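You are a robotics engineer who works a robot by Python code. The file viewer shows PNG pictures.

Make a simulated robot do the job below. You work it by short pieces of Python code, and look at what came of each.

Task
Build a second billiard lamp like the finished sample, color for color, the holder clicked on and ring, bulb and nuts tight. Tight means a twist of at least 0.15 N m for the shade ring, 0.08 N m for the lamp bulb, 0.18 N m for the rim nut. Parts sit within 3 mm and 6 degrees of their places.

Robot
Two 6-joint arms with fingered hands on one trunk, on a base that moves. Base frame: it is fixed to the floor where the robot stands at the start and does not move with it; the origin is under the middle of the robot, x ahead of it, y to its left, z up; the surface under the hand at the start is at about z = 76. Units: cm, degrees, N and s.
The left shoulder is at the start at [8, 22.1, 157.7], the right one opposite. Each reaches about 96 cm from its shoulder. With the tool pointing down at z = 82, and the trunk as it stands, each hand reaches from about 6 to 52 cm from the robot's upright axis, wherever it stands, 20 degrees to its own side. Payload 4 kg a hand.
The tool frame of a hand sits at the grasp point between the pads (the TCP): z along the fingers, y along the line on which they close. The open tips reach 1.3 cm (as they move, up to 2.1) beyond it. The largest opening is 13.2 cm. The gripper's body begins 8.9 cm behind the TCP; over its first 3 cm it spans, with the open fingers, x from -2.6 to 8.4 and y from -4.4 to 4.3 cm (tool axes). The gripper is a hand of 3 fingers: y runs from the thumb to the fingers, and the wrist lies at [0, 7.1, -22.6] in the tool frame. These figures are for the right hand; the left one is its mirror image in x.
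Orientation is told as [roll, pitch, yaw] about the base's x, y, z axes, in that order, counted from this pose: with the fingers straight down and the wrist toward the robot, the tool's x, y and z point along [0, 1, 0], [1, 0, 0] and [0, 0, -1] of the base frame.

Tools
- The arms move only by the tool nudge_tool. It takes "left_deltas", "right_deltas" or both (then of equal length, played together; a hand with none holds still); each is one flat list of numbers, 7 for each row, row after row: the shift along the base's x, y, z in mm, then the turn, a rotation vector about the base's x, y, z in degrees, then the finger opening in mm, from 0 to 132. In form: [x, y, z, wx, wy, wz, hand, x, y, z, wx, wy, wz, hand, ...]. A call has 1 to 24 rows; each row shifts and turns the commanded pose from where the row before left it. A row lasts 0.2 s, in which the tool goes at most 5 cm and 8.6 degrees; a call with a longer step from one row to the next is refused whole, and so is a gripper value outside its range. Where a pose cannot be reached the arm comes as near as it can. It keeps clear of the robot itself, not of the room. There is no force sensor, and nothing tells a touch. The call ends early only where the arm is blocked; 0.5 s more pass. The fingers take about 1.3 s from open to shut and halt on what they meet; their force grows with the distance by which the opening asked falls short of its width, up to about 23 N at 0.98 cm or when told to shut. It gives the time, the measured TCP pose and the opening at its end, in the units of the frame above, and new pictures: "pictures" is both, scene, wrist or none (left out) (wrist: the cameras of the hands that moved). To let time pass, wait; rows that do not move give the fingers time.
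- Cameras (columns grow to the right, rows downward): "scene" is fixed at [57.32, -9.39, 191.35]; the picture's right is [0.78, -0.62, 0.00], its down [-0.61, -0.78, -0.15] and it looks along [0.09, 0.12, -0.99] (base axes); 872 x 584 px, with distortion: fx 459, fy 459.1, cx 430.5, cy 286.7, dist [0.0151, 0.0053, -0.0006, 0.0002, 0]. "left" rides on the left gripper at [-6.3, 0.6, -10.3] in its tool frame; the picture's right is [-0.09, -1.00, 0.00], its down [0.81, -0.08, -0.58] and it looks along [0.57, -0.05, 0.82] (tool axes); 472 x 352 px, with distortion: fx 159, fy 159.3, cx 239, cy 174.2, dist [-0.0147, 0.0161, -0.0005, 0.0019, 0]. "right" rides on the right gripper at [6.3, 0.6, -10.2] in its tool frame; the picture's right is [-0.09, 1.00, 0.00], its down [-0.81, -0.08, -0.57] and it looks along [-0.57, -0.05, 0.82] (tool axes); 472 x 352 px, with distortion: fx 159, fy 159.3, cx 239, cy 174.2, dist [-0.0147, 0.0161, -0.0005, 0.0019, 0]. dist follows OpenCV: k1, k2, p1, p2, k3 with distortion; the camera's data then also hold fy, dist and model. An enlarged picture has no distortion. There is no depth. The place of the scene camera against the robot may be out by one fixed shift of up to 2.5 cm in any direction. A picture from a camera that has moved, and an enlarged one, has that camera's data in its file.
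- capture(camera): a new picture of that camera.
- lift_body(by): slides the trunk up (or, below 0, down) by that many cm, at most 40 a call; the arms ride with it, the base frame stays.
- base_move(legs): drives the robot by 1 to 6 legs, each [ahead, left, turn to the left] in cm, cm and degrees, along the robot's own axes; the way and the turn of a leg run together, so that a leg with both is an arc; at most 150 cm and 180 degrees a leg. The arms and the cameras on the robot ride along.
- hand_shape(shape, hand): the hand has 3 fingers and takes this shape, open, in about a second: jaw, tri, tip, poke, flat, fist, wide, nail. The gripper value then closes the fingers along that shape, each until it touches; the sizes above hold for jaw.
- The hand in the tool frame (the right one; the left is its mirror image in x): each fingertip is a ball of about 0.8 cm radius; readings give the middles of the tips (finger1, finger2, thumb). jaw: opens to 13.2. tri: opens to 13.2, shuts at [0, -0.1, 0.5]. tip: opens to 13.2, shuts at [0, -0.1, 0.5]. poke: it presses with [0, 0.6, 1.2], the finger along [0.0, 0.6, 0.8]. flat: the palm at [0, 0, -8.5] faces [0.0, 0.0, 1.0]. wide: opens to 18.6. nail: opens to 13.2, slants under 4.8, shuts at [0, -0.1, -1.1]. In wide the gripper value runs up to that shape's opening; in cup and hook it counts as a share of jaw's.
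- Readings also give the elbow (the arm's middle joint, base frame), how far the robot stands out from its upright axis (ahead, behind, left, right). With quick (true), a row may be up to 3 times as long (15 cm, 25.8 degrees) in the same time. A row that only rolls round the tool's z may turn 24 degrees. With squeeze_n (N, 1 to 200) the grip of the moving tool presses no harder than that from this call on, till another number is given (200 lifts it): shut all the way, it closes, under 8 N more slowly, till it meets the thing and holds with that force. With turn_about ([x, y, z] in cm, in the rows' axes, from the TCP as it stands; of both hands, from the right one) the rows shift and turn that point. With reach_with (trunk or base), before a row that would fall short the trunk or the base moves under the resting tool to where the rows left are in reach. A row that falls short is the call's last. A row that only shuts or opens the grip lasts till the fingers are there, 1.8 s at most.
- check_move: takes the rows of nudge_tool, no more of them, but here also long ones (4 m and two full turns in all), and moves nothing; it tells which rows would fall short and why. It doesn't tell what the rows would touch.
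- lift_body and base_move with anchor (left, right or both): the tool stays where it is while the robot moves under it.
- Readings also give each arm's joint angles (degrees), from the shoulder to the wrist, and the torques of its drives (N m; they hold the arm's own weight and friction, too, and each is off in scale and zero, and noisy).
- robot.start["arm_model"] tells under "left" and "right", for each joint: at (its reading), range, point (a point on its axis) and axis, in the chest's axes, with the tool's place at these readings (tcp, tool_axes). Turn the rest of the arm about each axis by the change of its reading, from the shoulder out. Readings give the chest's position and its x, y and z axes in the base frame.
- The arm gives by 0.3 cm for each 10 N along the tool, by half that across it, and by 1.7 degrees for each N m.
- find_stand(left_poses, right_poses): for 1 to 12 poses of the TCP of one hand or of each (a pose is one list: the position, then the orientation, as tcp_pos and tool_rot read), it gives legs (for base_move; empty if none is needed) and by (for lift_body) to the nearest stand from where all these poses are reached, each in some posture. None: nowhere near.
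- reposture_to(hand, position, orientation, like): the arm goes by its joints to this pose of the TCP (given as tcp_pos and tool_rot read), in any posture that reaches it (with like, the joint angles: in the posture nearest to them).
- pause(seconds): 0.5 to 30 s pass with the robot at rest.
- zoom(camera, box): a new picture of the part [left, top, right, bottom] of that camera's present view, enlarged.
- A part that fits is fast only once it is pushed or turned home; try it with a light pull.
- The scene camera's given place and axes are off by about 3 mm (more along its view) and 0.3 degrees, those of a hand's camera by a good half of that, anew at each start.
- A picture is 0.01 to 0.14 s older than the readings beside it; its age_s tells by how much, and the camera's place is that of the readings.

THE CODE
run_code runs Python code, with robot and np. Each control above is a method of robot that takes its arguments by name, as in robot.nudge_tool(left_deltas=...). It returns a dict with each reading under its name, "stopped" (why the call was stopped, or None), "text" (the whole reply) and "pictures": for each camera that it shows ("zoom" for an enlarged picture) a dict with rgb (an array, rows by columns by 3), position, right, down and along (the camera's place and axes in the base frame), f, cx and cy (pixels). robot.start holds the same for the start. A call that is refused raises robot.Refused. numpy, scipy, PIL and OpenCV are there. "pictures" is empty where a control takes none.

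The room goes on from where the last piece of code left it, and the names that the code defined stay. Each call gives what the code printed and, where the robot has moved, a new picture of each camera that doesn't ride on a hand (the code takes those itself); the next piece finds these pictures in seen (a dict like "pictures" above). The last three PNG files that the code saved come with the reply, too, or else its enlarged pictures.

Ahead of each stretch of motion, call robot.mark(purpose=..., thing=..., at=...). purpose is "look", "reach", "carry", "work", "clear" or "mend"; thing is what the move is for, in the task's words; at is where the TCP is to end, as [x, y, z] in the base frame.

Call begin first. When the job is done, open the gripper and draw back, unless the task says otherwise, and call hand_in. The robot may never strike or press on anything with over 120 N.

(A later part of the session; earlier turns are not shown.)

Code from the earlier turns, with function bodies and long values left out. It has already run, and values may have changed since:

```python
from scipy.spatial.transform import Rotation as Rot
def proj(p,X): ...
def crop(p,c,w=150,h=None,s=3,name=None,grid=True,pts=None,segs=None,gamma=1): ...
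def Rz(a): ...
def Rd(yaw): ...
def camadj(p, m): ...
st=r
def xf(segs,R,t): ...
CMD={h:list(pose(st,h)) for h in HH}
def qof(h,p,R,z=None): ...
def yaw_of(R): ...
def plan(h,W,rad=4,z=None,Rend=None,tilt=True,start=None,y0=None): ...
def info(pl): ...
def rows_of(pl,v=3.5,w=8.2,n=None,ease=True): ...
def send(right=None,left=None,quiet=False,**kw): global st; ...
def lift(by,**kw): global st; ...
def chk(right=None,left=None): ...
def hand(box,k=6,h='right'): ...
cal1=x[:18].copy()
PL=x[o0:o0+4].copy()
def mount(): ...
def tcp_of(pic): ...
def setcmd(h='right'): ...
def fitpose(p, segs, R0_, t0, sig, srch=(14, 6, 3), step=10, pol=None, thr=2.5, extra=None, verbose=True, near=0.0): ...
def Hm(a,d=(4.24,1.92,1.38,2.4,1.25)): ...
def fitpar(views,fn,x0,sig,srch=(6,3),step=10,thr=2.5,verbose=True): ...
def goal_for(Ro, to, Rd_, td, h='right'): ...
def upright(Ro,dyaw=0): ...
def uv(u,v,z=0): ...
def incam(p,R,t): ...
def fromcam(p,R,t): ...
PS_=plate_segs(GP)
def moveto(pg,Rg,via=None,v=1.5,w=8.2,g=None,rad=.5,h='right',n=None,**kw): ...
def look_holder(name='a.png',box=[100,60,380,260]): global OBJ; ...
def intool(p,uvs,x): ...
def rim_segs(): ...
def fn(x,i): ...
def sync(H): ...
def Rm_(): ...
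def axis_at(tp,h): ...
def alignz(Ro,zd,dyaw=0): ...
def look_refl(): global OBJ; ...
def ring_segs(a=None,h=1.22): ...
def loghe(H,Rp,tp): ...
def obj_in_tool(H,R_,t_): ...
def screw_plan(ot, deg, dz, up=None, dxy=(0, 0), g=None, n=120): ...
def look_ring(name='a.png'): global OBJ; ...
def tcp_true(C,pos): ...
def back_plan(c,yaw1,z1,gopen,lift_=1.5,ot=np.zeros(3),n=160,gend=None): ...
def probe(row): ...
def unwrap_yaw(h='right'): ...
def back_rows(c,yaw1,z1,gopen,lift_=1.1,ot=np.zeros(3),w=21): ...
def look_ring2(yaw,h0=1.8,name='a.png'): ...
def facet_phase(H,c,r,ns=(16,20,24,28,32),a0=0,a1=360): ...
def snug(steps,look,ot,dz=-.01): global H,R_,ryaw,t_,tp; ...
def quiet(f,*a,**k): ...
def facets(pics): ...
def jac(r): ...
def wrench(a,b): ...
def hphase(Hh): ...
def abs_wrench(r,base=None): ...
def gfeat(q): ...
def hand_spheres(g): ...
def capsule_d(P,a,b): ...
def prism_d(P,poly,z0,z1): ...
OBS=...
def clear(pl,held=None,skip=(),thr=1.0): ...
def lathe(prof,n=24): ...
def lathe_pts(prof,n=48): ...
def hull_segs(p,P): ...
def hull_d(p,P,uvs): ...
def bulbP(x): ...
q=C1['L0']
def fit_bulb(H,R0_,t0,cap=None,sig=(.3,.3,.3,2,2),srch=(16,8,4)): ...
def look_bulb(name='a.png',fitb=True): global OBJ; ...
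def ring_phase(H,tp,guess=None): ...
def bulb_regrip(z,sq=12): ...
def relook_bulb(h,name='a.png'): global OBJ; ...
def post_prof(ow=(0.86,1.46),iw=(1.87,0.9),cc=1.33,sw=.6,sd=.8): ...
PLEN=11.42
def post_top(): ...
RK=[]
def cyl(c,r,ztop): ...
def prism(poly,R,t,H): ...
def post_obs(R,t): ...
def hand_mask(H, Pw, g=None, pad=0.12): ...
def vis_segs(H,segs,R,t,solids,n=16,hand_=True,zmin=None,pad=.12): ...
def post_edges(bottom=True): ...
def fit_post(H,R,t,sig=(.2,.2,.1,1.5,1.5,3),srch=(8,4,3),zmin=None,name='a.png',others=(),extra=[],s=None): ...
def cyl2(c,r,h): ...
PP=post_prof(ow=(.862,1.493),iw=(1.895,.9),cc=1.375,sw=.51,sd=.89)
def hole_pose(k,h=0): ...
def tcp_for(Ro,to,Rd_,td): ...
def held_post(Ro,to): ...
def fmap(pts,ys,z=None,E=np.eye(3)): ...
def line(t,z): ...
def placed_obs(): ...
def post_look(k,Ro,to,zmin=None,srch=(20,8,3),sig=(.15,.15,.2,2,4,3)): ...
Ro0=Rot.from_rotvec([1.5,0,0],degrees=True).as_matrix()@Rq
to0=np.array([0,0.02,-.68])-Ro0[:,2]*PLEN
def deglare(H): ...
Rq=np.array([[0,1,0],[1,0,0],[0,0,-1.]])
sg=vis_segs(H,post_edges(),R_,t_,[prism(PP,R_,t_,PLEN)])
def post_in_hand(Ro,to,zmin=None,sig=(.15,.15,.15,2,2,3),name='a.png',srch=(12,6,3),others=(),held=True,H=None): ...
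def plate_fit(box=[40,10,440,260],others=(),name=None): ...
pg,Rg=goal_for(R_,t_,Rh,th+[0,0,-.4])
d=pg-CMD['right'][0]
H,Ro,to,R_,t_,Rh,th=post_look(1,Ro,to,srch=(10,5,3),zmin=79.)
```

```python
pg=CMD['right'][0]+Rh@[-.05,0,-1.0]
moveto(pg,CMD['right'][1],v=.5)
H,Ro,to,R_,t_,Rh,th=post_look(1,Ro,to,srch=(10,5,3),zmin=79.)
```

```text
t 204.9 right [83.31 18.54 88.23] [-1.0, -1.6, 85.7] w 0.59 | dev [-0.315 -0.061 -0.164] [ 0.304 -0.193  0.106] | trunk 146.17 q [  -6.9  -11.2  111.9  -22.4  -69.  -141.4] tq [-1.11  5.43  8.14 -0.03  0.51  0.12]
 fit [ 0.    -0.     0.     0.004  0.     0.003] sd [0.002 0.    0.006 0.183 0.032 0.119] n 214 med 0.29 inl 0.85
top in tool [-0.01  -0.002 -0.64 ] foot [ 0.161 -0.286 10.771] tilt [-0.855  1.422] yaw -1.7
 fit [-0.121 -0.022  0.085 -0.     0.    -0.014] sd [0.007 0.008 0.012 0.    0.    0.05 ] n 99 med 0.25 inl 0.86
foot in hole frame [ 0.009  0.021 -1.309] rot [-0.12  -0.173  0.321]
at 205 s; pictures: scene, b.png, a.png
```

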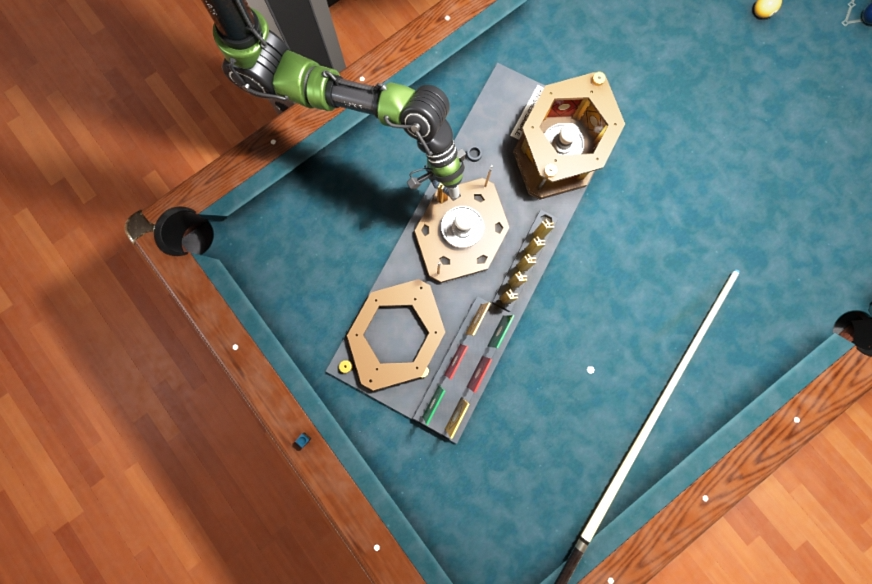

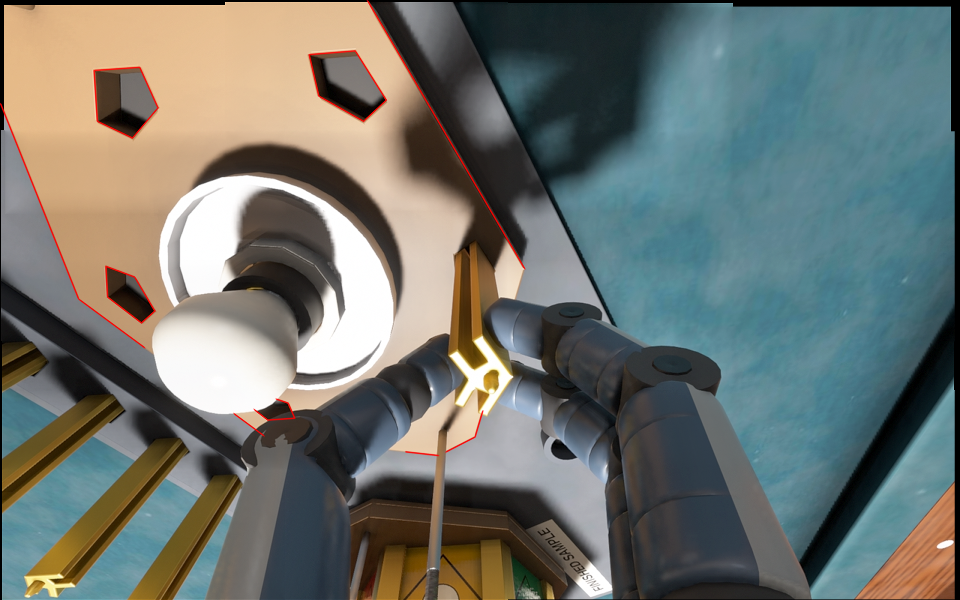

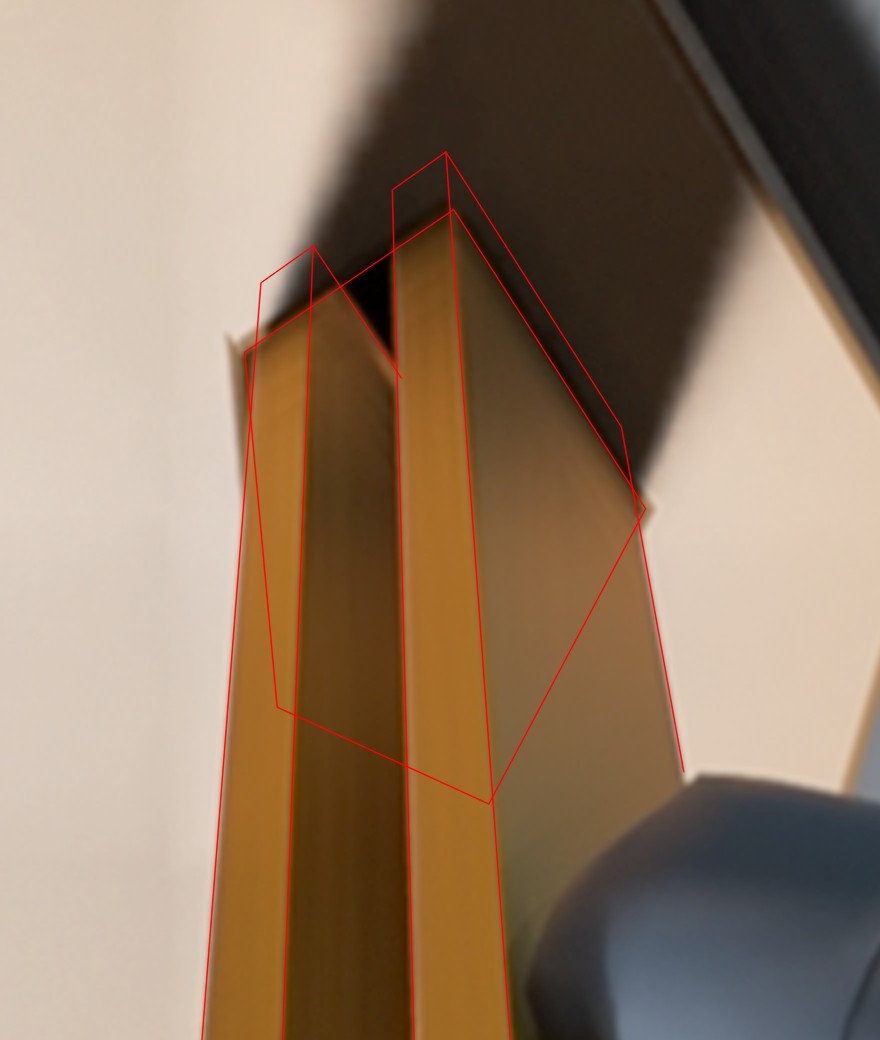

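```python
robot.mark(purpose='clear',thing='post',at=[float(x) for x in CMD['right'][0]+[0,0,4]])
send([[0,0,0,0,0,0,20]])
H,Ro,to,R_,t_,Rh,th=post_look(1,Ro,to,srch=(20,10,5,3),zmin=79.,sig=(.15,.15,.4,2,3,3))
H,Ro2,to2,R2,t2=post_in_hand(Ro,to,zmin=79,held=False,name='b.png',H=H); print(Rh.T@(t2-th))
```

```text
t 206.0 right [83.33 18.54 88.18] [-0.9, -1.6, 85.6] w 1.96 | dev [-0.295 -0.061 -0.214] [ 0.312 -0.094  0.008] | trunk 146.17 q [  -7.   -11.2  111.8  -22.4  -68.9 -141.3] tq [-1.42  5.3   8.21  0.05  0.32  0.09]
 fit [ 0.    -0.    -0.001 -0.007  0.005 -0.002] sd [0.002 0.    0.006 0.159 0.033 0.101] n 232 med 0.26 inl 0.89
top in tool [-0.01   0.007 -0.621] foot [ 0.177 -0.313 10.789] tilt [-0.937  1.603] yaw -1.6
 fit [-0.12  -0.026  0.081 -0.     0.    -0.029] sd [0.007 0.007 0.011 0.    0.    0.044] n 101 med 0.28 inl 0.96
foot in hole frame [-0.019  0.011 -1.371] rot [-0.079  0.046  0.492]
 fit [-0.    -0.003 -0.     0.035 -0.003 -0.009] sd [0.003 0.017 0.025 0.216 0.039 0.114] n 232 med 0.36 inl 0.87
top in tool [-0.077 -0.008 -0.531] foot [ 0.215 -0.302 10.878] tilt [-1.465  1.477] yaw -1.4
[-0.007  0.048 -1.46 ]
at 206 s; pictures: scene, a.png, b.png
```

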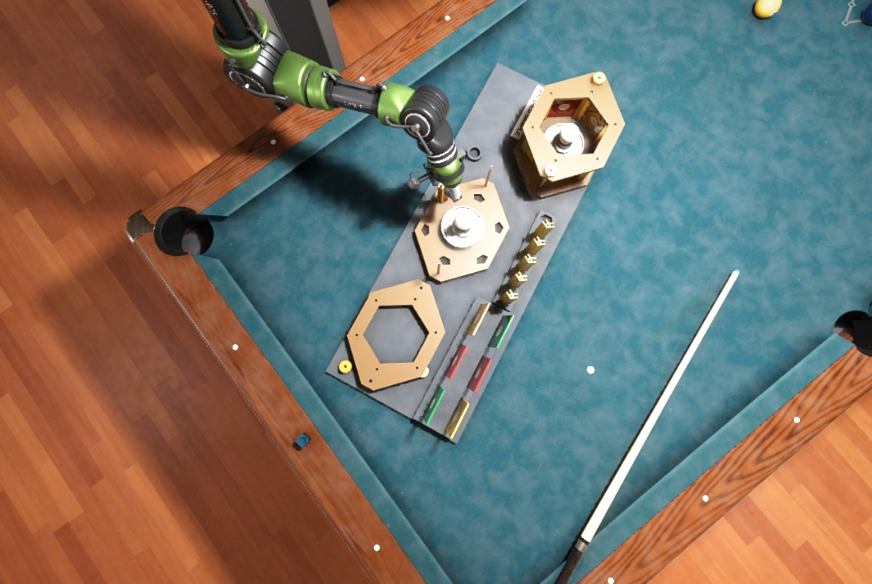

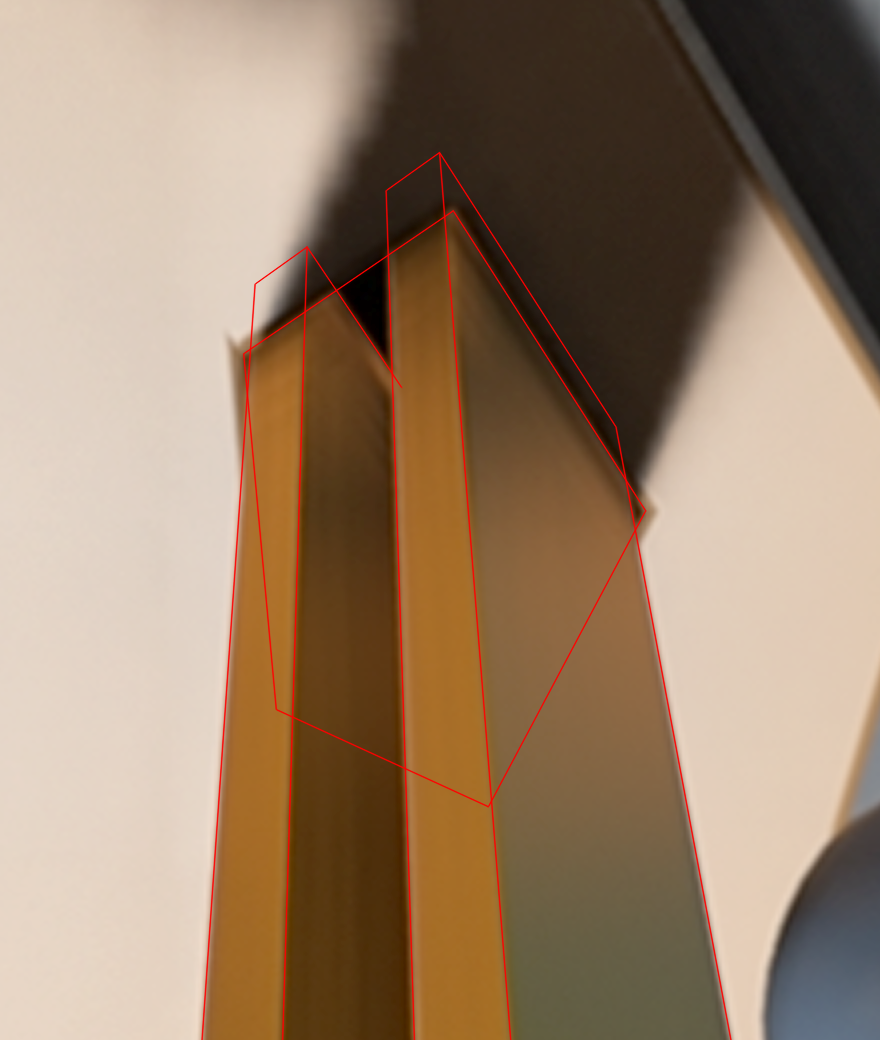

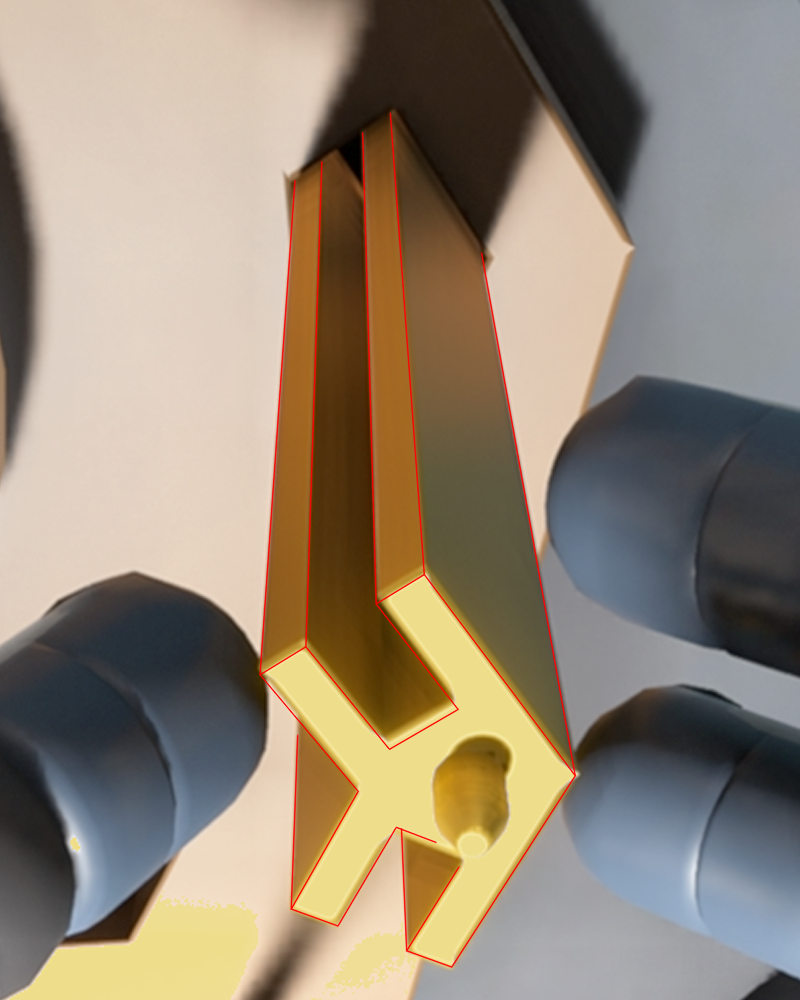

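```python
HD=1.39
OBS['post1']=post_obs(*hole_pose(1,-HD))
OFFR=np.array([.42,-.04,10.98])
def to_rack_plan(k,zc=93.8,zh=2.9,vias=(),dz=0,y0=None):
    p0=CMD['right'][0]; y0=unwrap_yaw() if y0 is None else y0; pg=RK[k][1]+OFFR+[0,0,zh+dz]
    return plan('right',[[p0[0],p0[1],zc,y0,20]]+[list(v) for v in vias]+[[pg[0]-1.0,pg[1]+1.5,max(zc-1.2,pg[2]),-140,20],[*pg,-156.45,20]],rad=3,y0=y0)
print(unwrap_yaw())
pl=to_rack_plan(4,vias=[[91.5,6,94,0,20]]); info(pl); clear(pl); r=rows_of(pl,v=4); print(len(r)); chk(r)
```

```text
85.59264008945263
right out of reach 0 tilt 31 qmin [ -12.  -11.   40.  -41. -113. -142.] qmax [  3.  43. 118.  40. -70.  84.] jump 1.2
clear {'rack3': (2.07, 0.99, 25), 'rack4': (1.32, 0.99, 13), 'post1': (0.19, 0.01, 26)}
34
every row is in reach
at 206 s; pictures: scene
```

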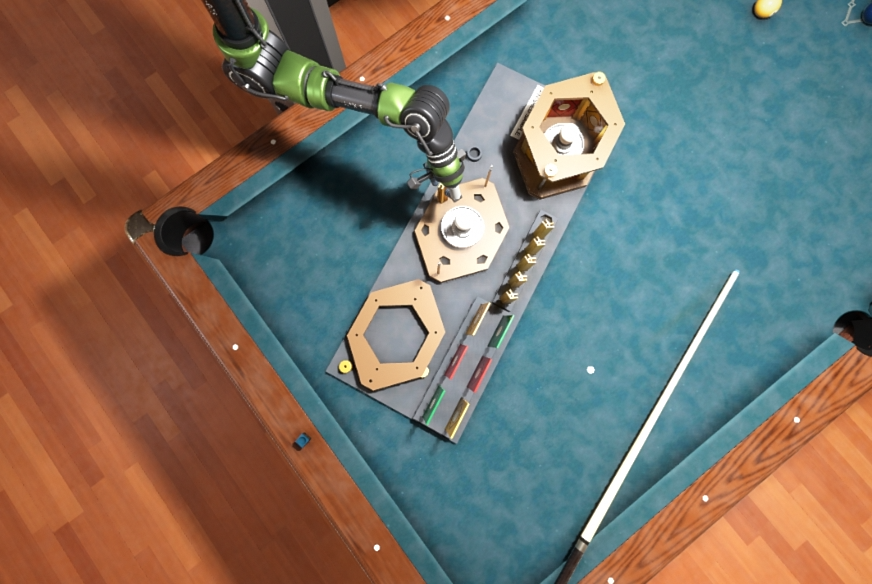

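```python
p0=CMD['right'][0]; pg=RK[4][1]+OFFR+[0,0,2.9]
pl=plan('right',[[p0[0],p0[1],93.6,85,20],[92.5,4,93.6,15,20],[95.6,-1.3,92.8,-30,20],[96.2,-2.3,92,-115,20],[*pg,-156.45,20]],rad=3)
info(pl); clear(pl); r=rows_of(pl,v=4); print(len(r))
robot.mark(purpose='reach',thing='post',at=[float(x) for x in pg-[0,0,2.9]])
send(r)
def rack_look(k,R0_=None,t0=None):
    H=hand([185,90,305,225],k=6); G=deglare(H)
    R_,t_=fit_post(G,*(RK[k] if R0_ is None else (R0_,t0)),zmin=78.1,sig=(.2,.2,.05,.3,.3,3),srch=(16,8,4,3))
    Ro,to=obj_in_tool(H,R_,t_); top=to+Ro[:,2]*PLEN; print('top',t_+R_[:,2]*PLEN,'in tool',top,'tilt',np.degrees(Ro[:2,2]),'yaw %.1f'%np.degrees(Ro[0,0]))
    return H,Ro,to,R_,t_,top
H,Ro,to,R_,t_,top=rack_look(4)
```

```text
right out of reach 0 tilt 14 qmin [ -11.  -11.   27.  -40. -116. -142.] qmax [  3.  52. 118.  40. -70.  84.] jump 1.2
clear {'rack3': (2.0, 0.99, 25), 'rack4': (1.11, 0.99, 13), 'post1': (0.19, 0.0, 26)}
33
t 213.9 right [96.49 -3.92 90.6 ] [-0.3, -0.1, -156.7] w 1.96 | dev [-0.259 -0.361 -0.   ] [ 0.236  0.211 -0.25 ] | trunk 146.18 q [  3.2  43.4  39.2  40.1 -85.6  83.8] tq [-0.87 21.5   7.07  0.92 -0.15  0.11]
 fit [ 0.001  0.003  0.004  0.015  0.013 -0.006] sd [0.003 0.012 0.025 0.161 0.037 0.121] n 206 med 0.34 inl 0.92
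top [96.334 -3.696 88.505] in tool [-0.185  0.001  2.276] tilt [-0.379  0.06 ] yaw 2.0
at 214 s; pictures: scene, a.png
```

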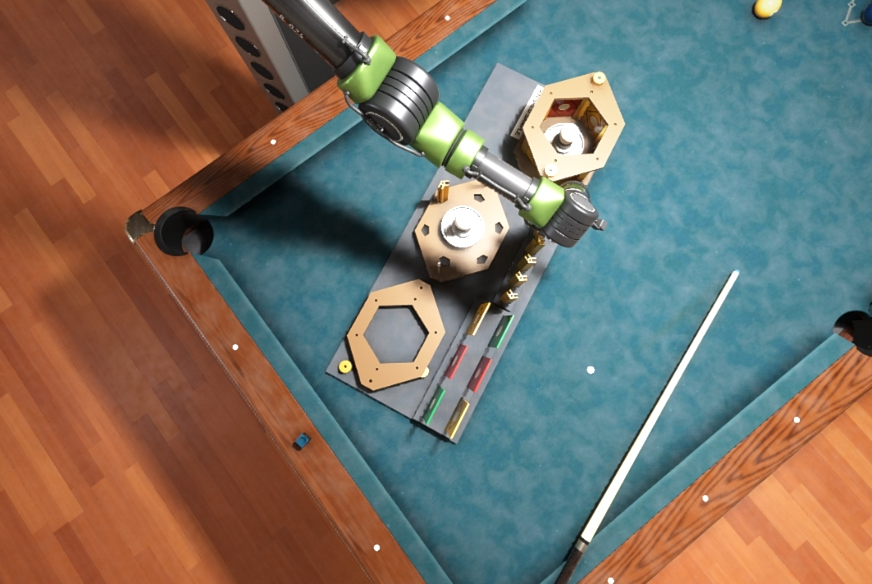

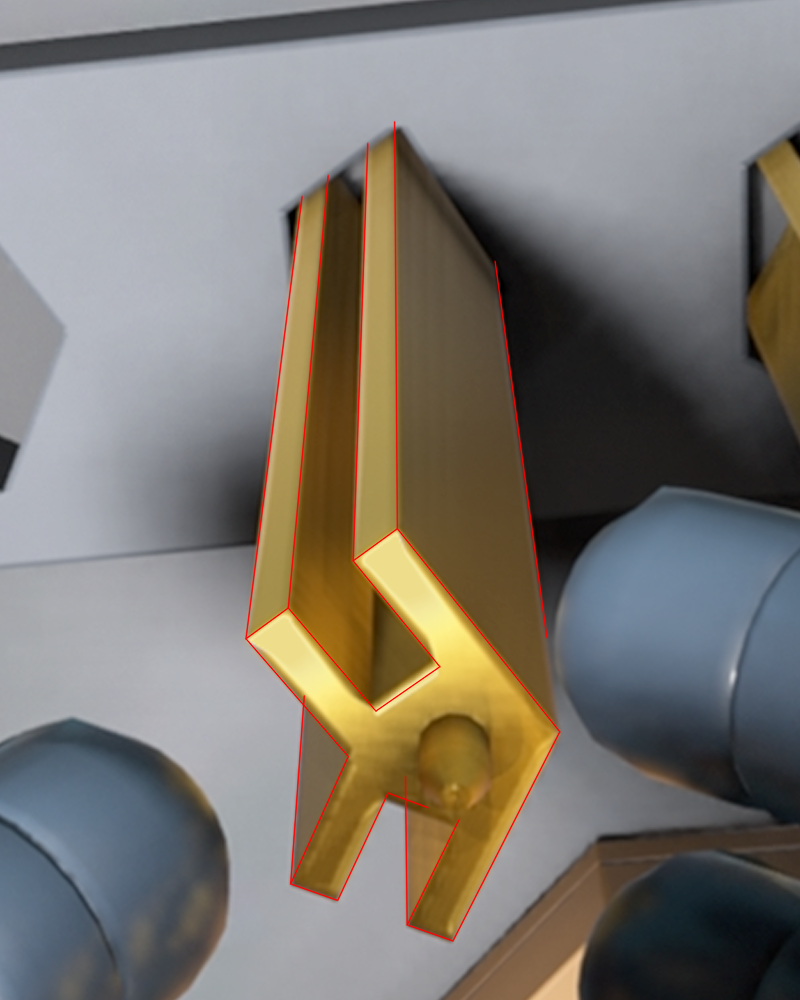

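```python
def descend_post(k,Ro,top,R_,t_,use_trunk=False):
    Rc=CMD['right'][1]; d=Rc@top-[0,0,.57]; dy=np.degrees(Ro[0,0])*.8; pg=CMD['right'][0]+d; Rg=Rd(yaw_of(Rc)+dy)
    print('shift',d,'q',qof('right',pg,Rg)); assert np.linalg.norm(d[:2])<.6
    moveto(pg,Rg,via=np.r_[pg[:2],CMD['right'][0][2]-.6],v=1.0,g=16.5,rad=.3)
    return rack_look(k,R_,t_)
H,Ro,to,R_,t_,top=descend_post(4,Ro,top,R_,t_)
```

```text
shift [-0.075  0.17  -2.846] q [  2.663  46.528   0.     28.363  40.256 -80.404  77.704]
t 215.3 right [96.4  -3.61 87.53] [-0.3, -0.2, -155.3] w 1.64 | dev [-0.274 -0.22  -0.224] [ 0.188  0.308 -0.471] | trunk 146.18 q [  3.2  48.   25.2  40.7 -79.4  76.6] tq [-1.01 21.55  7.26  0.86 -0.24  0.13]
 fit [-0.     0.001  0.002  0.006  0.001 -0.029] sd [0.002 0.012 0.017 0.152 0.032 0.1  ] n 216 med 0.37 inl 0.97
top [96.434 -3.669 88.284] in tool [-0.024  0.008 -0.683] tilt [-0.506  0.077] yaw -3.6
at 215 s; pictures: scene, a.png
```

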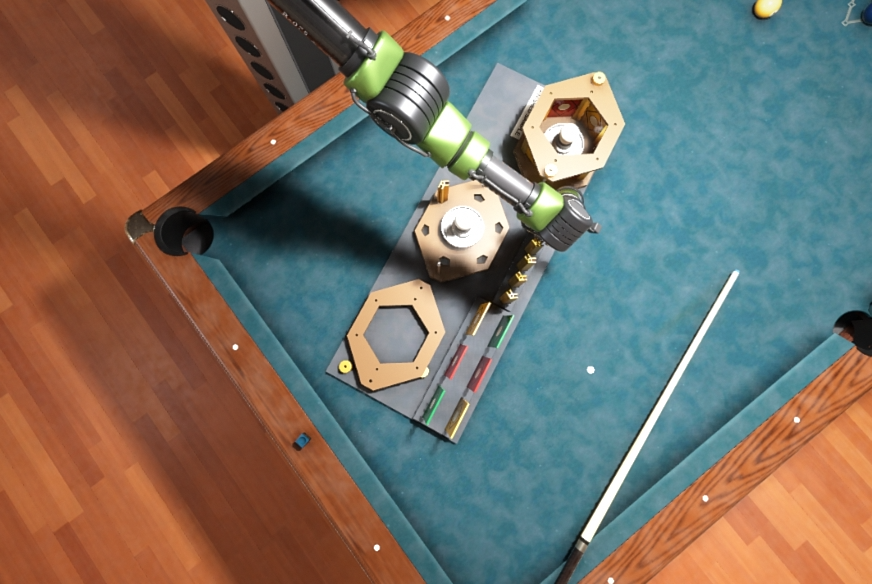

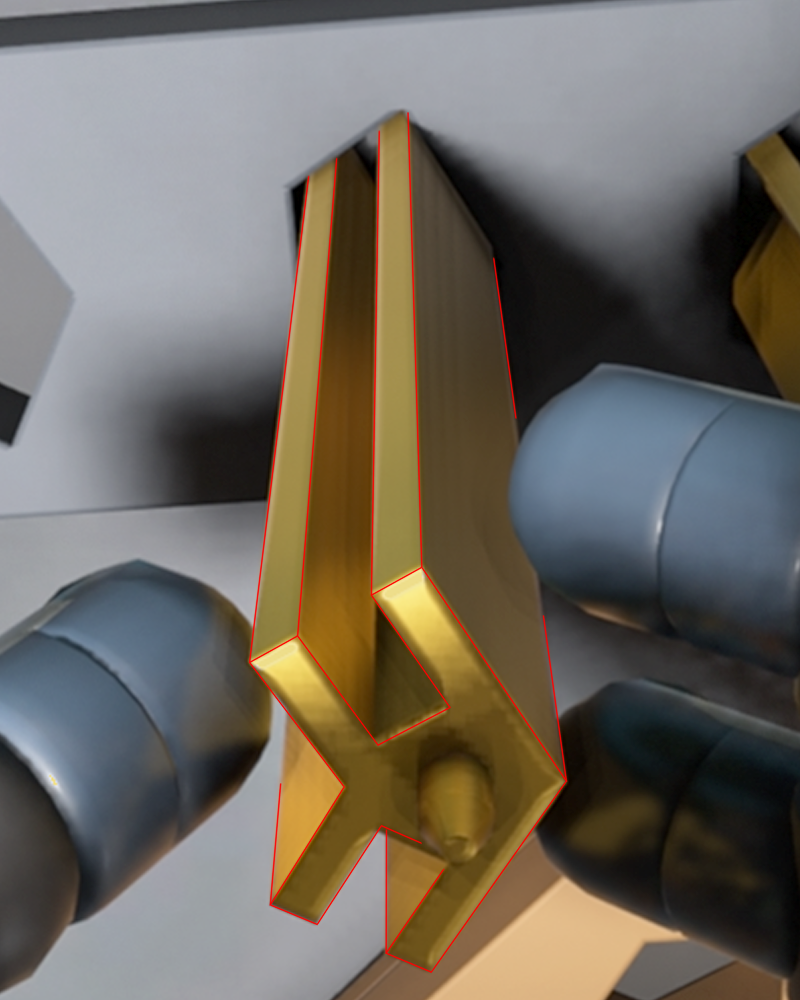

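```python
def grip_post(k,kh,Ro,to,up=3.):
    send([[0,0,0,0,0,0,0]],squeeze_n=10,quiet=True); del OBS['rack%d'%k]
    print('width',st['right_width']); assert .4<st['right_width']<1.0
    hp=hole_pose(kh)[1]; robot.mark(purpose='carry',thing='post',at=[float(hp[0]),float(hp[1]),88.3])
    if up>3: lift(up)
    else: send([[0,0,6,0,0,0,0],[0,0,10,0,0,0,0],[0,0,14,0,0,0,0]])
    Ro=Rot.from_rotvec([2.5,0,0],degrees=True).as_matrix()@Rq; to=np.array([0,.05,-.68])-Ro[:,2]*PLEN
    return post_in_hand(Ro,to,sig=(.15,.15,.2,2,5,3),srch=(24,10,4))
H,Ro,to,R_,t_=grip_post(4,2,Ro,to)
def hover_goal(kh,Ro,to,h=.55,off=(.28,.06,.05)):
    # the post settles to about 1.5 degrees in the fingers on the way
    top=to+Ro[:,2]*PLEN; R2=Rot.from_rotvec([1.6,0,0],degrees=True).as_matrix()@Rz(0)@Rq
    z=np.array([np.radians(-.9),np.radians(1.6),-1]); R2=alignz(Ro,z/np.linalg.norm(z)); t2=top-R2[:,2]*PLEN
    pg,Rg=tcp_for(R2,t2,*hole_pose(kh,h)); return pg+off,Rg
pg,Rg=hover_goal(2,Ro,to); p0=CMD['right'][0]; yg=yaw_of(Rg)-360; print(pg,yg)
pl=plan('right',[[p0[0]-1,p0[1]+1.8,92.3,-160,0],[84,1.5,93.4,-178,0],[76.5,6,93.4,-195,0],[pg[0],pg[1],92.4,yg,0],[*pg,yg,0]],rad=4,Rend=Rg)
info(pl); clear(pl,held_post(Ro,to),thr=1); r=rows_of(pl,v=3); print(len(r)); chk(r)
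```

```text
width 0.66
t 218.7 right [96.35 -3.5  90.68] [-0.3, -0.1, -155.2] w 0.66 | dev [-0.324 -0.11  -0.074] [ 0.23   0.217 -0.371] | trunk 146.18 q [  3.2  43.1  40.1  39.9 -87.   83.2] tq [-1.87 21.5   7.69  0.88 -0.21  0.12]
 fit [-0.    -0.    -0.     0.001 -0.    -0.004] sd [0.002 0.    0.005 0.047 0.025 0.109] n 236 med 0.29 inl 0.89
top in tool [-0.01   0.044 -0.771] foot [ 0.059 -0.298 10.642] tilt [-0.345  1.716] yaw -3.0
[75.167 14.958 90.149] -213.39039888963387
right out of reach 0 tilt 0 qmin [  3.  -8.  40.  30. -94.  83.] qmax [ 21.  43. 113.  40. -80. 130.] jump 1.0
clear {'plate': (0.62, 0.99, 'held'), 'rack3': (1.82, 0.12, 'held'), 'bulb': (0.31, 0.79, 'held'), 'rackbar': (1.79, 0.0, 'held')}
13
every row is in reach
at 219 s; pictures: scene, a.png
```

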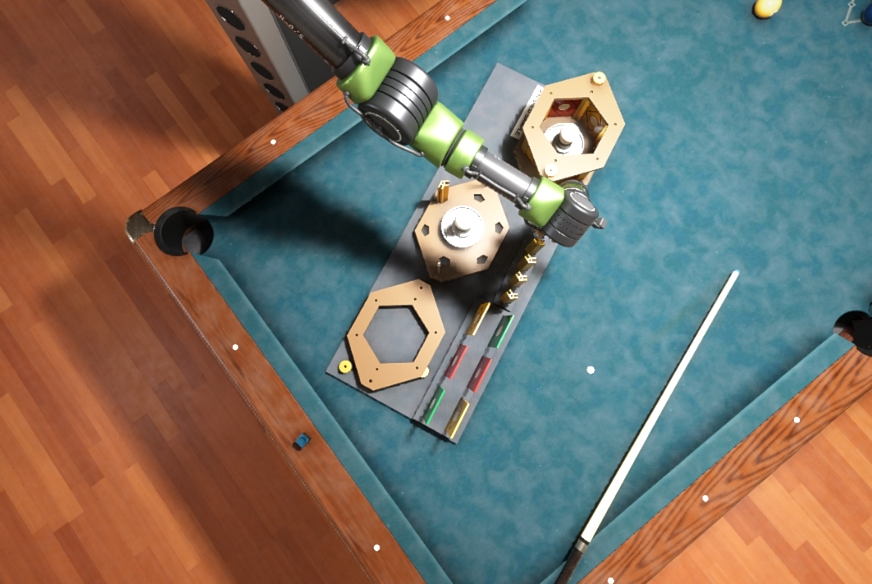

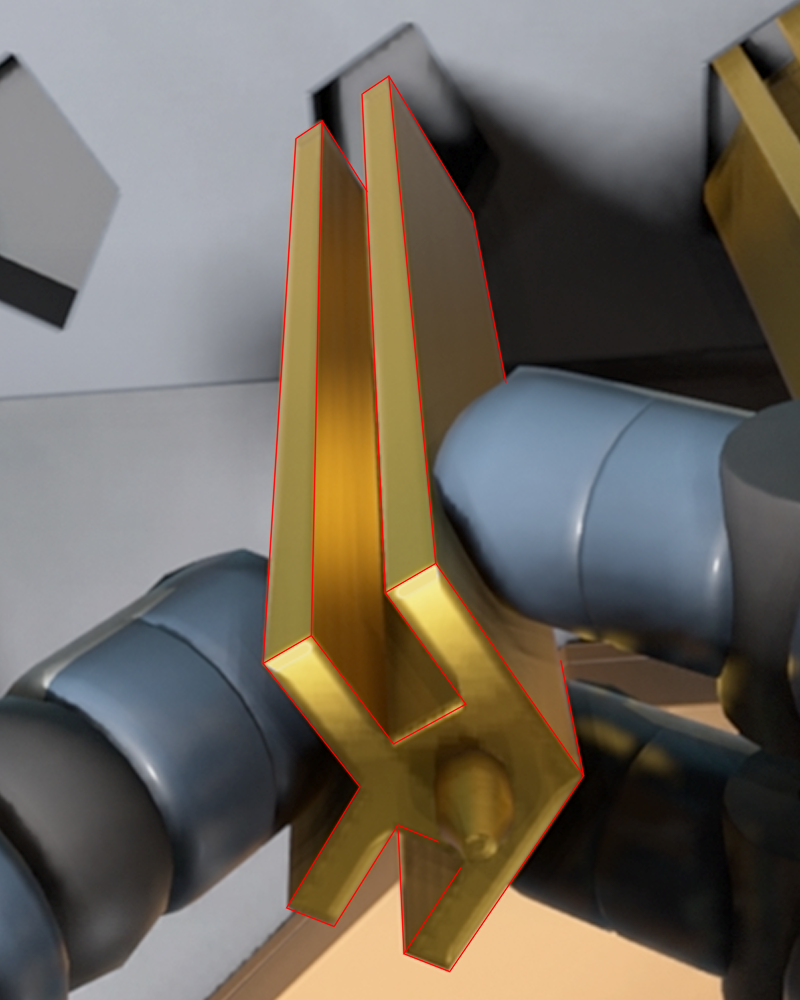

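```python
pl=plan('right',[[p0[0]-1,p0[1]+1.8,92.3,-160,0],[83,.8,93.6,-178,0],[75.3,5.8,93.8,-195,0],[pg[0]-.3,pg[1]-.3,92.6,yg,0],[*pg,yg,0]],rad=4,Rend=Rg)
info(pl); clear(pl,held_post(Ro,to),thr=1); r=rows_of(pl,v=2.6)
send(r)
H,Ro,to,R_,t_,Rh,th=post_look(2,Ro,to)
```

```text
right out of reach 0 tilt 0 qmin [  3.  -8.  40.  30. -95.  83.] qmax [ 22.  43. 113.  40. -80. 130.] jump 1.1
clear {'plate': (0.62, 0.99, 'held'), 'rack3': (1.65, 0.14, 'held'), 'bulb': (1.05, 0.81, 'held'), 'rackbar': (1.79, 0.0, 'held')}
t 222.9 right [74.99 14.9  90.06] [-0.9, -1.7, 146.6] w 0.65 | dev [-0.177 -0.058 -0.089] [ 0.05   0.083 -0.012] | trunk 146.22 q [ 21.1  -7.3 111.   30.7 -80.3 128.4] tq [-1.46  7.33  7.77  0.76  0.31 -0.02]
 fit [-0.    -0.    -0.    -0.    -0.    -0.007] sd [0.002 0.    0.005 0.049 0.026 0.102] n 237 med 0.33 inl 0.96
top in tool [-0.01   0.039 -0.736] foot [ 0.068 -0.347 10.675] tilt [-0.39   1.936] yaw -3.1
 fit [ 0.016 -0.069  0.074  0.    -0.    -0.026] sd [0.007 0.008 0.011 0.    0.    0.065] n 119 med 0.32 inl 0.91
foot in hole frame [-0.046 -0.05   0.497] rot [-0.507  0.177  0.059]
at 223 s; pictures: scene, b.png, a.png
```

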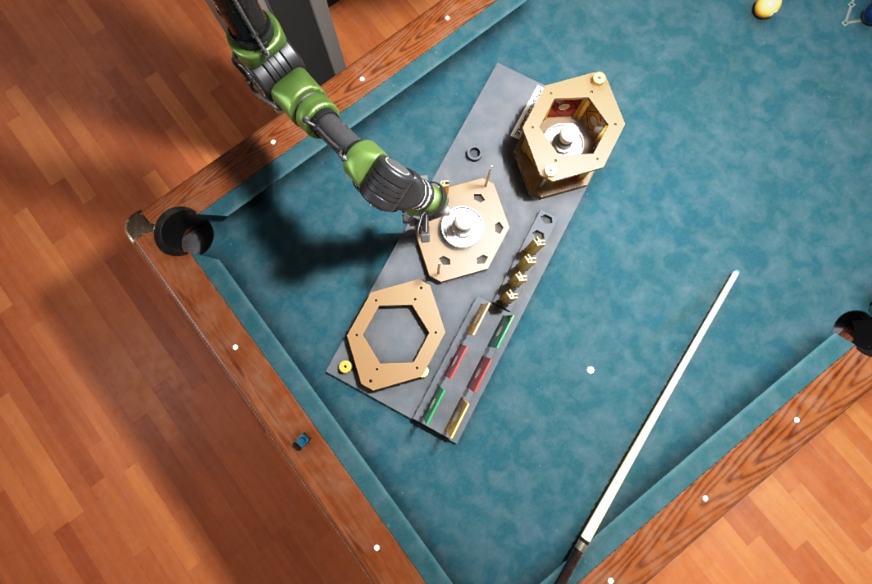

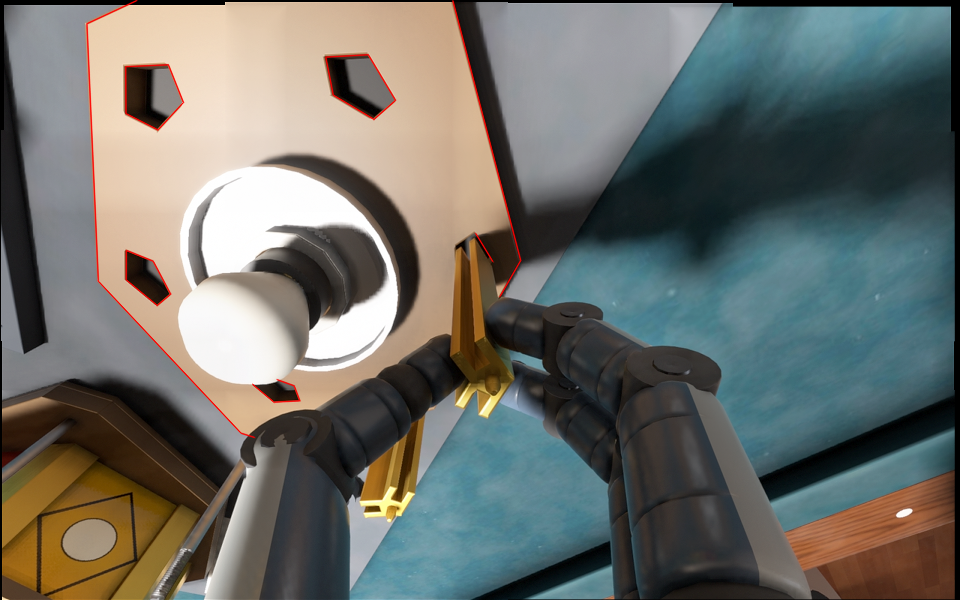

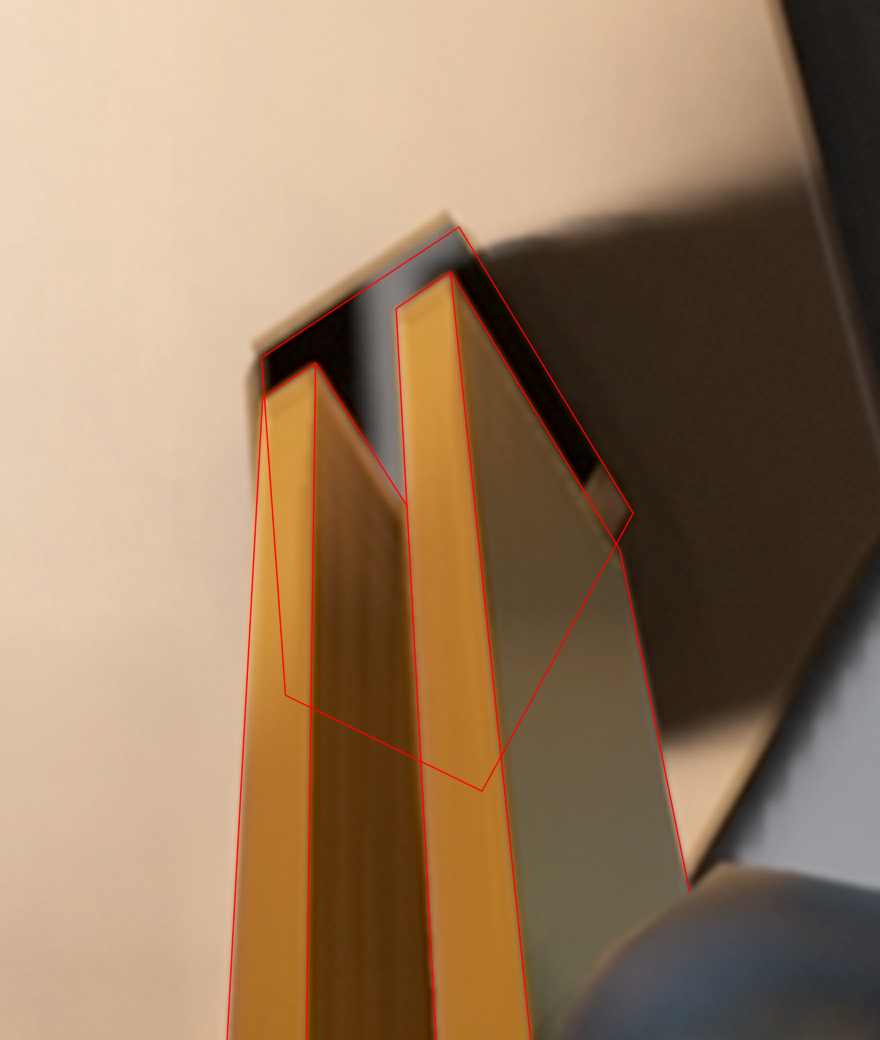

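```python
def insert_post(kh,depth=1.33,use_trunk=False):
    global H,Ro,to,R_,t_,Rh,th
    e=Rh.T@(t_-th)
    for it in range(3):
        if e[2]<.3 and np.abs(e[:2]).max()<.1: break
        pg,Rg=goal_for(R_,t_,Rh,th+[0,0,.17]); moveto(pg,Rg,n=2,quiet=True)
        H,Ro,to,R_,t_,Rh,th=post_look(kh,Ro,to,srch=(10,5,3)); e=Rh.T@(t_-th)
    assert np.abs(e[:2]).max()<.12
    z0=(to+Ro[:,2]*PLEN)[2]
    pg=CMD['right'][0]+(th+[0,0,-.35]-t_)
    moveto(pg,CMD['right'][1],via=np.r_[pg[:2],CMD['right'][0][2]-.05],v=.3,rad=.05,quiet=True)
    H,Ro,to,R_,t_,Rh,th=post_look(kh,Ro,to,srch=(10,5,3),zmin=79.); e=Rh.T@(t_-th)
    assert e[2]<-.17 and abs((to+Ro[:,2]*PLEN)[2]-z0)<.1,'not in'
    tp_=Rh.T@(t_+R_[:,2]*10.7-th); pg=CMD['right'][0]+Rh@[-tp_[0]*.7,-tp_[1]*.7,-depth-e[2]]
    moveto(pg,CMD['right'][1],v=.5)
    H,Ro,to,R_,t_,Rh,th=post_look(kh,Ro,to,srch=(10,5,3),zmin=79.)
def release_post(kh,g=20):
    global H,Ro,to,R_,t_,Rh,th
    robot.mark(purpose='clear',thing='post',at=[float(x) for x in CMD['right'][0]+[0,0,4]])
    send([[0,0,0,0,0,0,g]],quiet=True)
    H,Ro,to,R_,t_,Rh,th=post_look(kh,Ro,to,srch=(20,10,5,3),zmin=79.,sig=(.15,.15,.4,2,3,3))
    OBS['post%d'%kh]=post_obs(*hole_pose(kh,-HD))
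insert_post(2)
```

```text
fit [ 0.    -0.    -0.     0.     0.001  0.005] sd [0.002 0.    0.005 0.048 0.025 0.097] n 242 med 0.27 inl 0.96
top in tool [-0.01   0.041 -0.737] foot [ 0.059 -0.35  10.673] tilt [-0.347  1.966] yaw -3.1
 fit [ 0.108 -0.032 -0.012  0.    -0.    -0.099] sd [0.007 0.008 0.011 0.    0.    0.065] n 124 med 0.41 inl 0.90
foot in hole frame [ 0.055 -0.006  0.183] rot [-0.186  0.159  0.099]
 fit [-0.    -0.     0.     0.001 -0.    -0.001] sd [0.002 0.    0.005 0.176 0.031 0.106] n 221 med 0.29 inl 0.95
top in tool [-0.01   0.04  -0.737] foot [ 0.066 -0.348 10.673] tilt [-0.381  1.949] yaw -3.0
 fit [-0.033 -0.045  0.002  0.    -0.    -0.137] sd [0.007 0.008 0.011 0.    0.    0.064] n 124 med 0.47 inl 0.85
foot in hole frame [-0.052  0.054 -0.379] rot [-0.077  0.138  0.188]
t 225.3 right [74.91 14.78 88.14] [-0.4, -1.8, 146.6] w 0.66 | dev [-0.328 -0.233 -0.194] [-0.009 -0.002  0.062] | trunk 146.22 q [ 20.8  -7.8 108.5  30.6 -77.2 126.9] tq [-1.    6.75  7.5   0.79  0.19  0.05]
 fit [ 0.    -0.     0.     0.001 -0.     0.   ] sd [0.002 0.    0.005 0.173 0.031 0.112] n 220 med 0.28 inl 0.92
top in tool [-0.01   0.035 -0.754] foot [ 0.118 -0.305 10.659] tilt [-0.639  1.71 ] yaw -2.9
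 fit [ 0.081 -0.041  0.025  0.    -0.    -0.152] sd [0.006 0.008 0.01  0.    0.    0.061] n 125 med 0.49 inl 0.89
foot in hole frame [-0.008  0.046 -1.294] rot [ 0.254 -0.109  0.215]
at 225 s; pictures: scene, b.png, a.png
```

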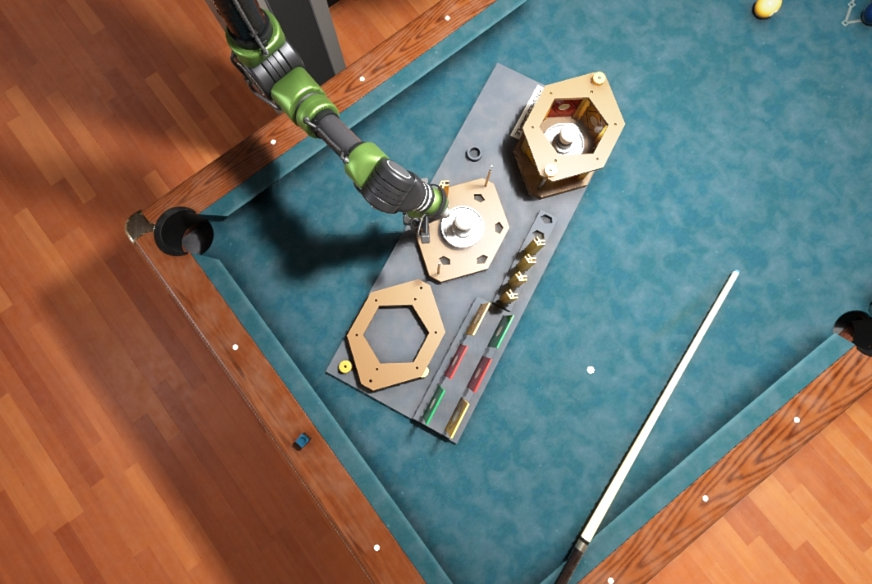

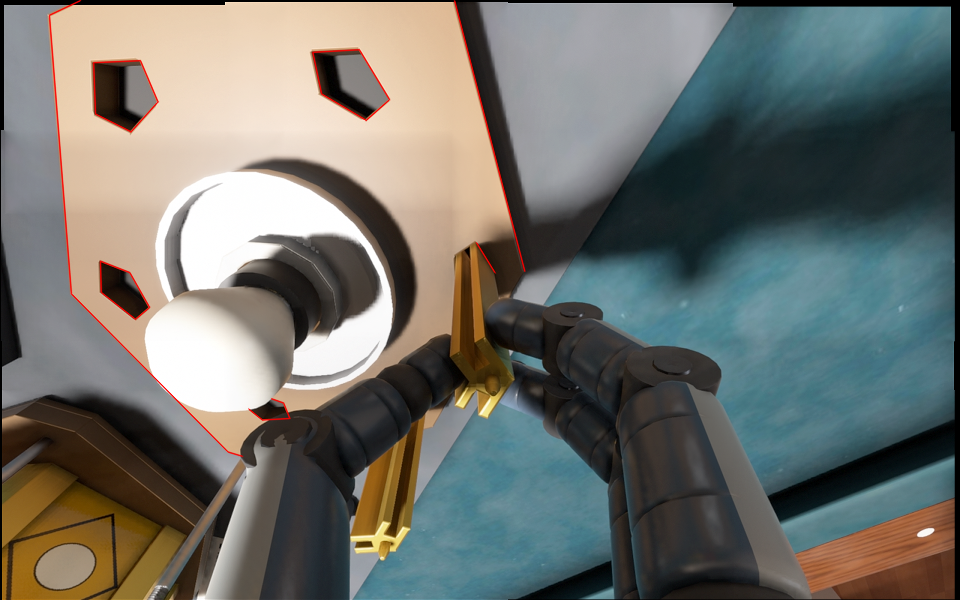

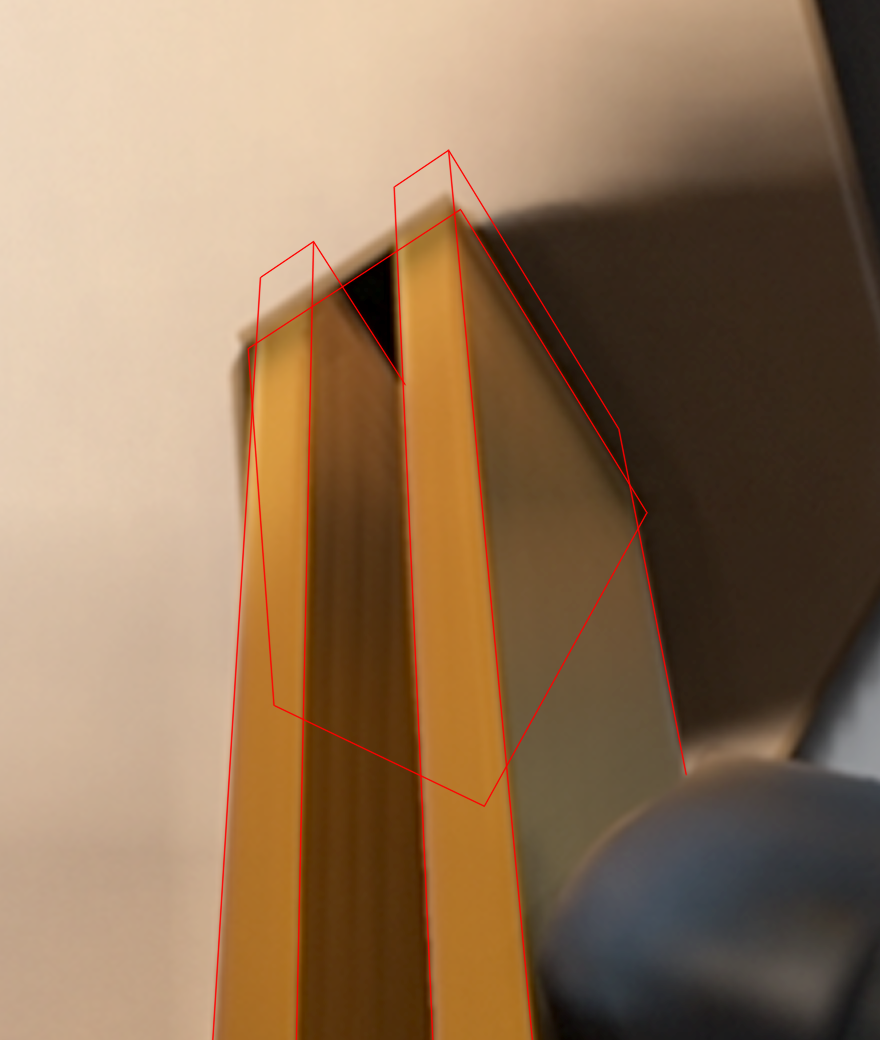

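```python
release_post(2)
for k in range(4): print(k,[ (z,None if (q:=qof('right',RK[k][1]+OFFR,Rd(-156.45),z)) is None else round(q[3])) for z in(146.2,145,144,143,142,141,140)])
for kh in(0,3,4,5):
    for h in(.55,-1.35):
        pg,Rg=hover_goal(kh,Ro,to,h); print(kh,h,[(z,None if (q:=qof('right',pg,Rg,z)) is None else (round(q[3]),round(q[5]))) for z in(144,146,148,149,150,151,152,153)])
p0=CMD['right'][0]; pg=RK[3][1]+OFFR+[0,.08,2.9]
pl=plan('right',[[p0[0],p0[1],93.,-213,20],[pg[0]-1.5,pg[1]+1.8,92.6,-160,20],[*pg,-156.45,20]],rad=3,y0=unwrap_yaw())
print(unwrap_yaw()); info(pl); clear(pl); r=rows_of(pl,v=4); print(len(r)); chk(r)
```

```text
fit [-0.    -0.    -0.    -0.007 -0.    -0.001] sd [0.002 0.    0.005 0.167 0.031 0.111] n 244 med 0.27 inl 0.90
top in tool [-0.011  0.05  -0.738] foot [ 0.058 -0.318 10.676] tilt [-0.345  1.85 ] yaw -2.6
 fit [ 0.097 -0.032  0.027  0.    -0.    -0.158] sd [0.007 0.008 0.01  0.    0.    0.061] n 127 med 0.53 inl 0.87
foot in hole frame [-0.016  0.014 -1.331] rot [-0.054  0.013  0.59 ]
0 [(146.2, None), (145, None), (144, None), (143, None), (142, None), (141, 22), (140, 28)]
1 [(146.2, None), (145, None), (144, 18), (143, 26), (142, 31), (141, 35), (140, 38)]
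2 [(146.2, None), (145, 25), (144, 31), (143, 35), (142, 38), (141, 41), (140, 44)]
3 [(146.2, 25), (145, 31), (144, 36), (143, 39), (142, 42), (141, 45), (140, 47)]
0 0.55 [(144, (93, -109)), (146, (90, -107)), (148, (87, -104)), (149, (85, -103)), (150, (84, -102)), (151, (82, -100)), (152, (80, -99)), (153, (78, -98))]
0 -1.35 [(144, (90, -107)), (146, (87, -105)), (148, (84, -102)), (149, (82, -101)), (150, (80, -99)), (151, (79, -98)), (152, (77, -97)), (153, (75, -95))]
3 0.55 [(144, (87, -116)), (146, (84, -113)), (148, (81, -111)), (149, (79, -109)), (150, (77, -108)), (151, (75, -107)), (152, (74, -105)), (153, (72, -104))]
3 -1.35 [(144, (84, -114)), (146, (81, -111)), (148, (77, -108)), (149, (76, -107)), (150, (74, -105)), (151, (72, -104)), (152, (70, -102)), (153, (67, -101))]
4 0.55 [(144, (58, -129)), (146, (54, -125)), (148, (49, -121)), (149, (47, -119)), (150, (44, -117)), (151, (40, -115)), (152, (37, -112)), (153, (32, -109))]
4 -1.35 [(144, (54, -125)), (146, (50, -122)), (148, (44, -117)), (149, (41, -115)), (150, (37, -112)), (151, (32, -109)), (152, (26, -106)), (153, None)]
5 0.55 [(144, (62, -127)), (146, (58, -124)), (148, (54, -120)), (149, (52, -118)), (150, (49, -116)), (151, (46, -114)), (152, (43, -112)), (153, (40, -110))]
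5 -1.35 [(144, (59, -124)), (146, (54, -120)), (148, (49, -117)), (149, (47, -115)), (150, (43, -112)), (151, (40, -110)), (152, (36, -107)), (153, (31, -104))]
-213.45913283219375
right out of reach 0 tilt 0 qmin [  7.  -8.  38.  30. -94.  80.] qmax [ 20.  44. 114.  40. -77. 130.] jump 1.0
clear {'rack2': (2.08, 0.99, 12), 'rack3': (1.24, 0.99, 0), 'post2': (0.15, 0.0, 0)}
10
every row is in reach
at 227 s; pictures: scene, b.png, a.png
```

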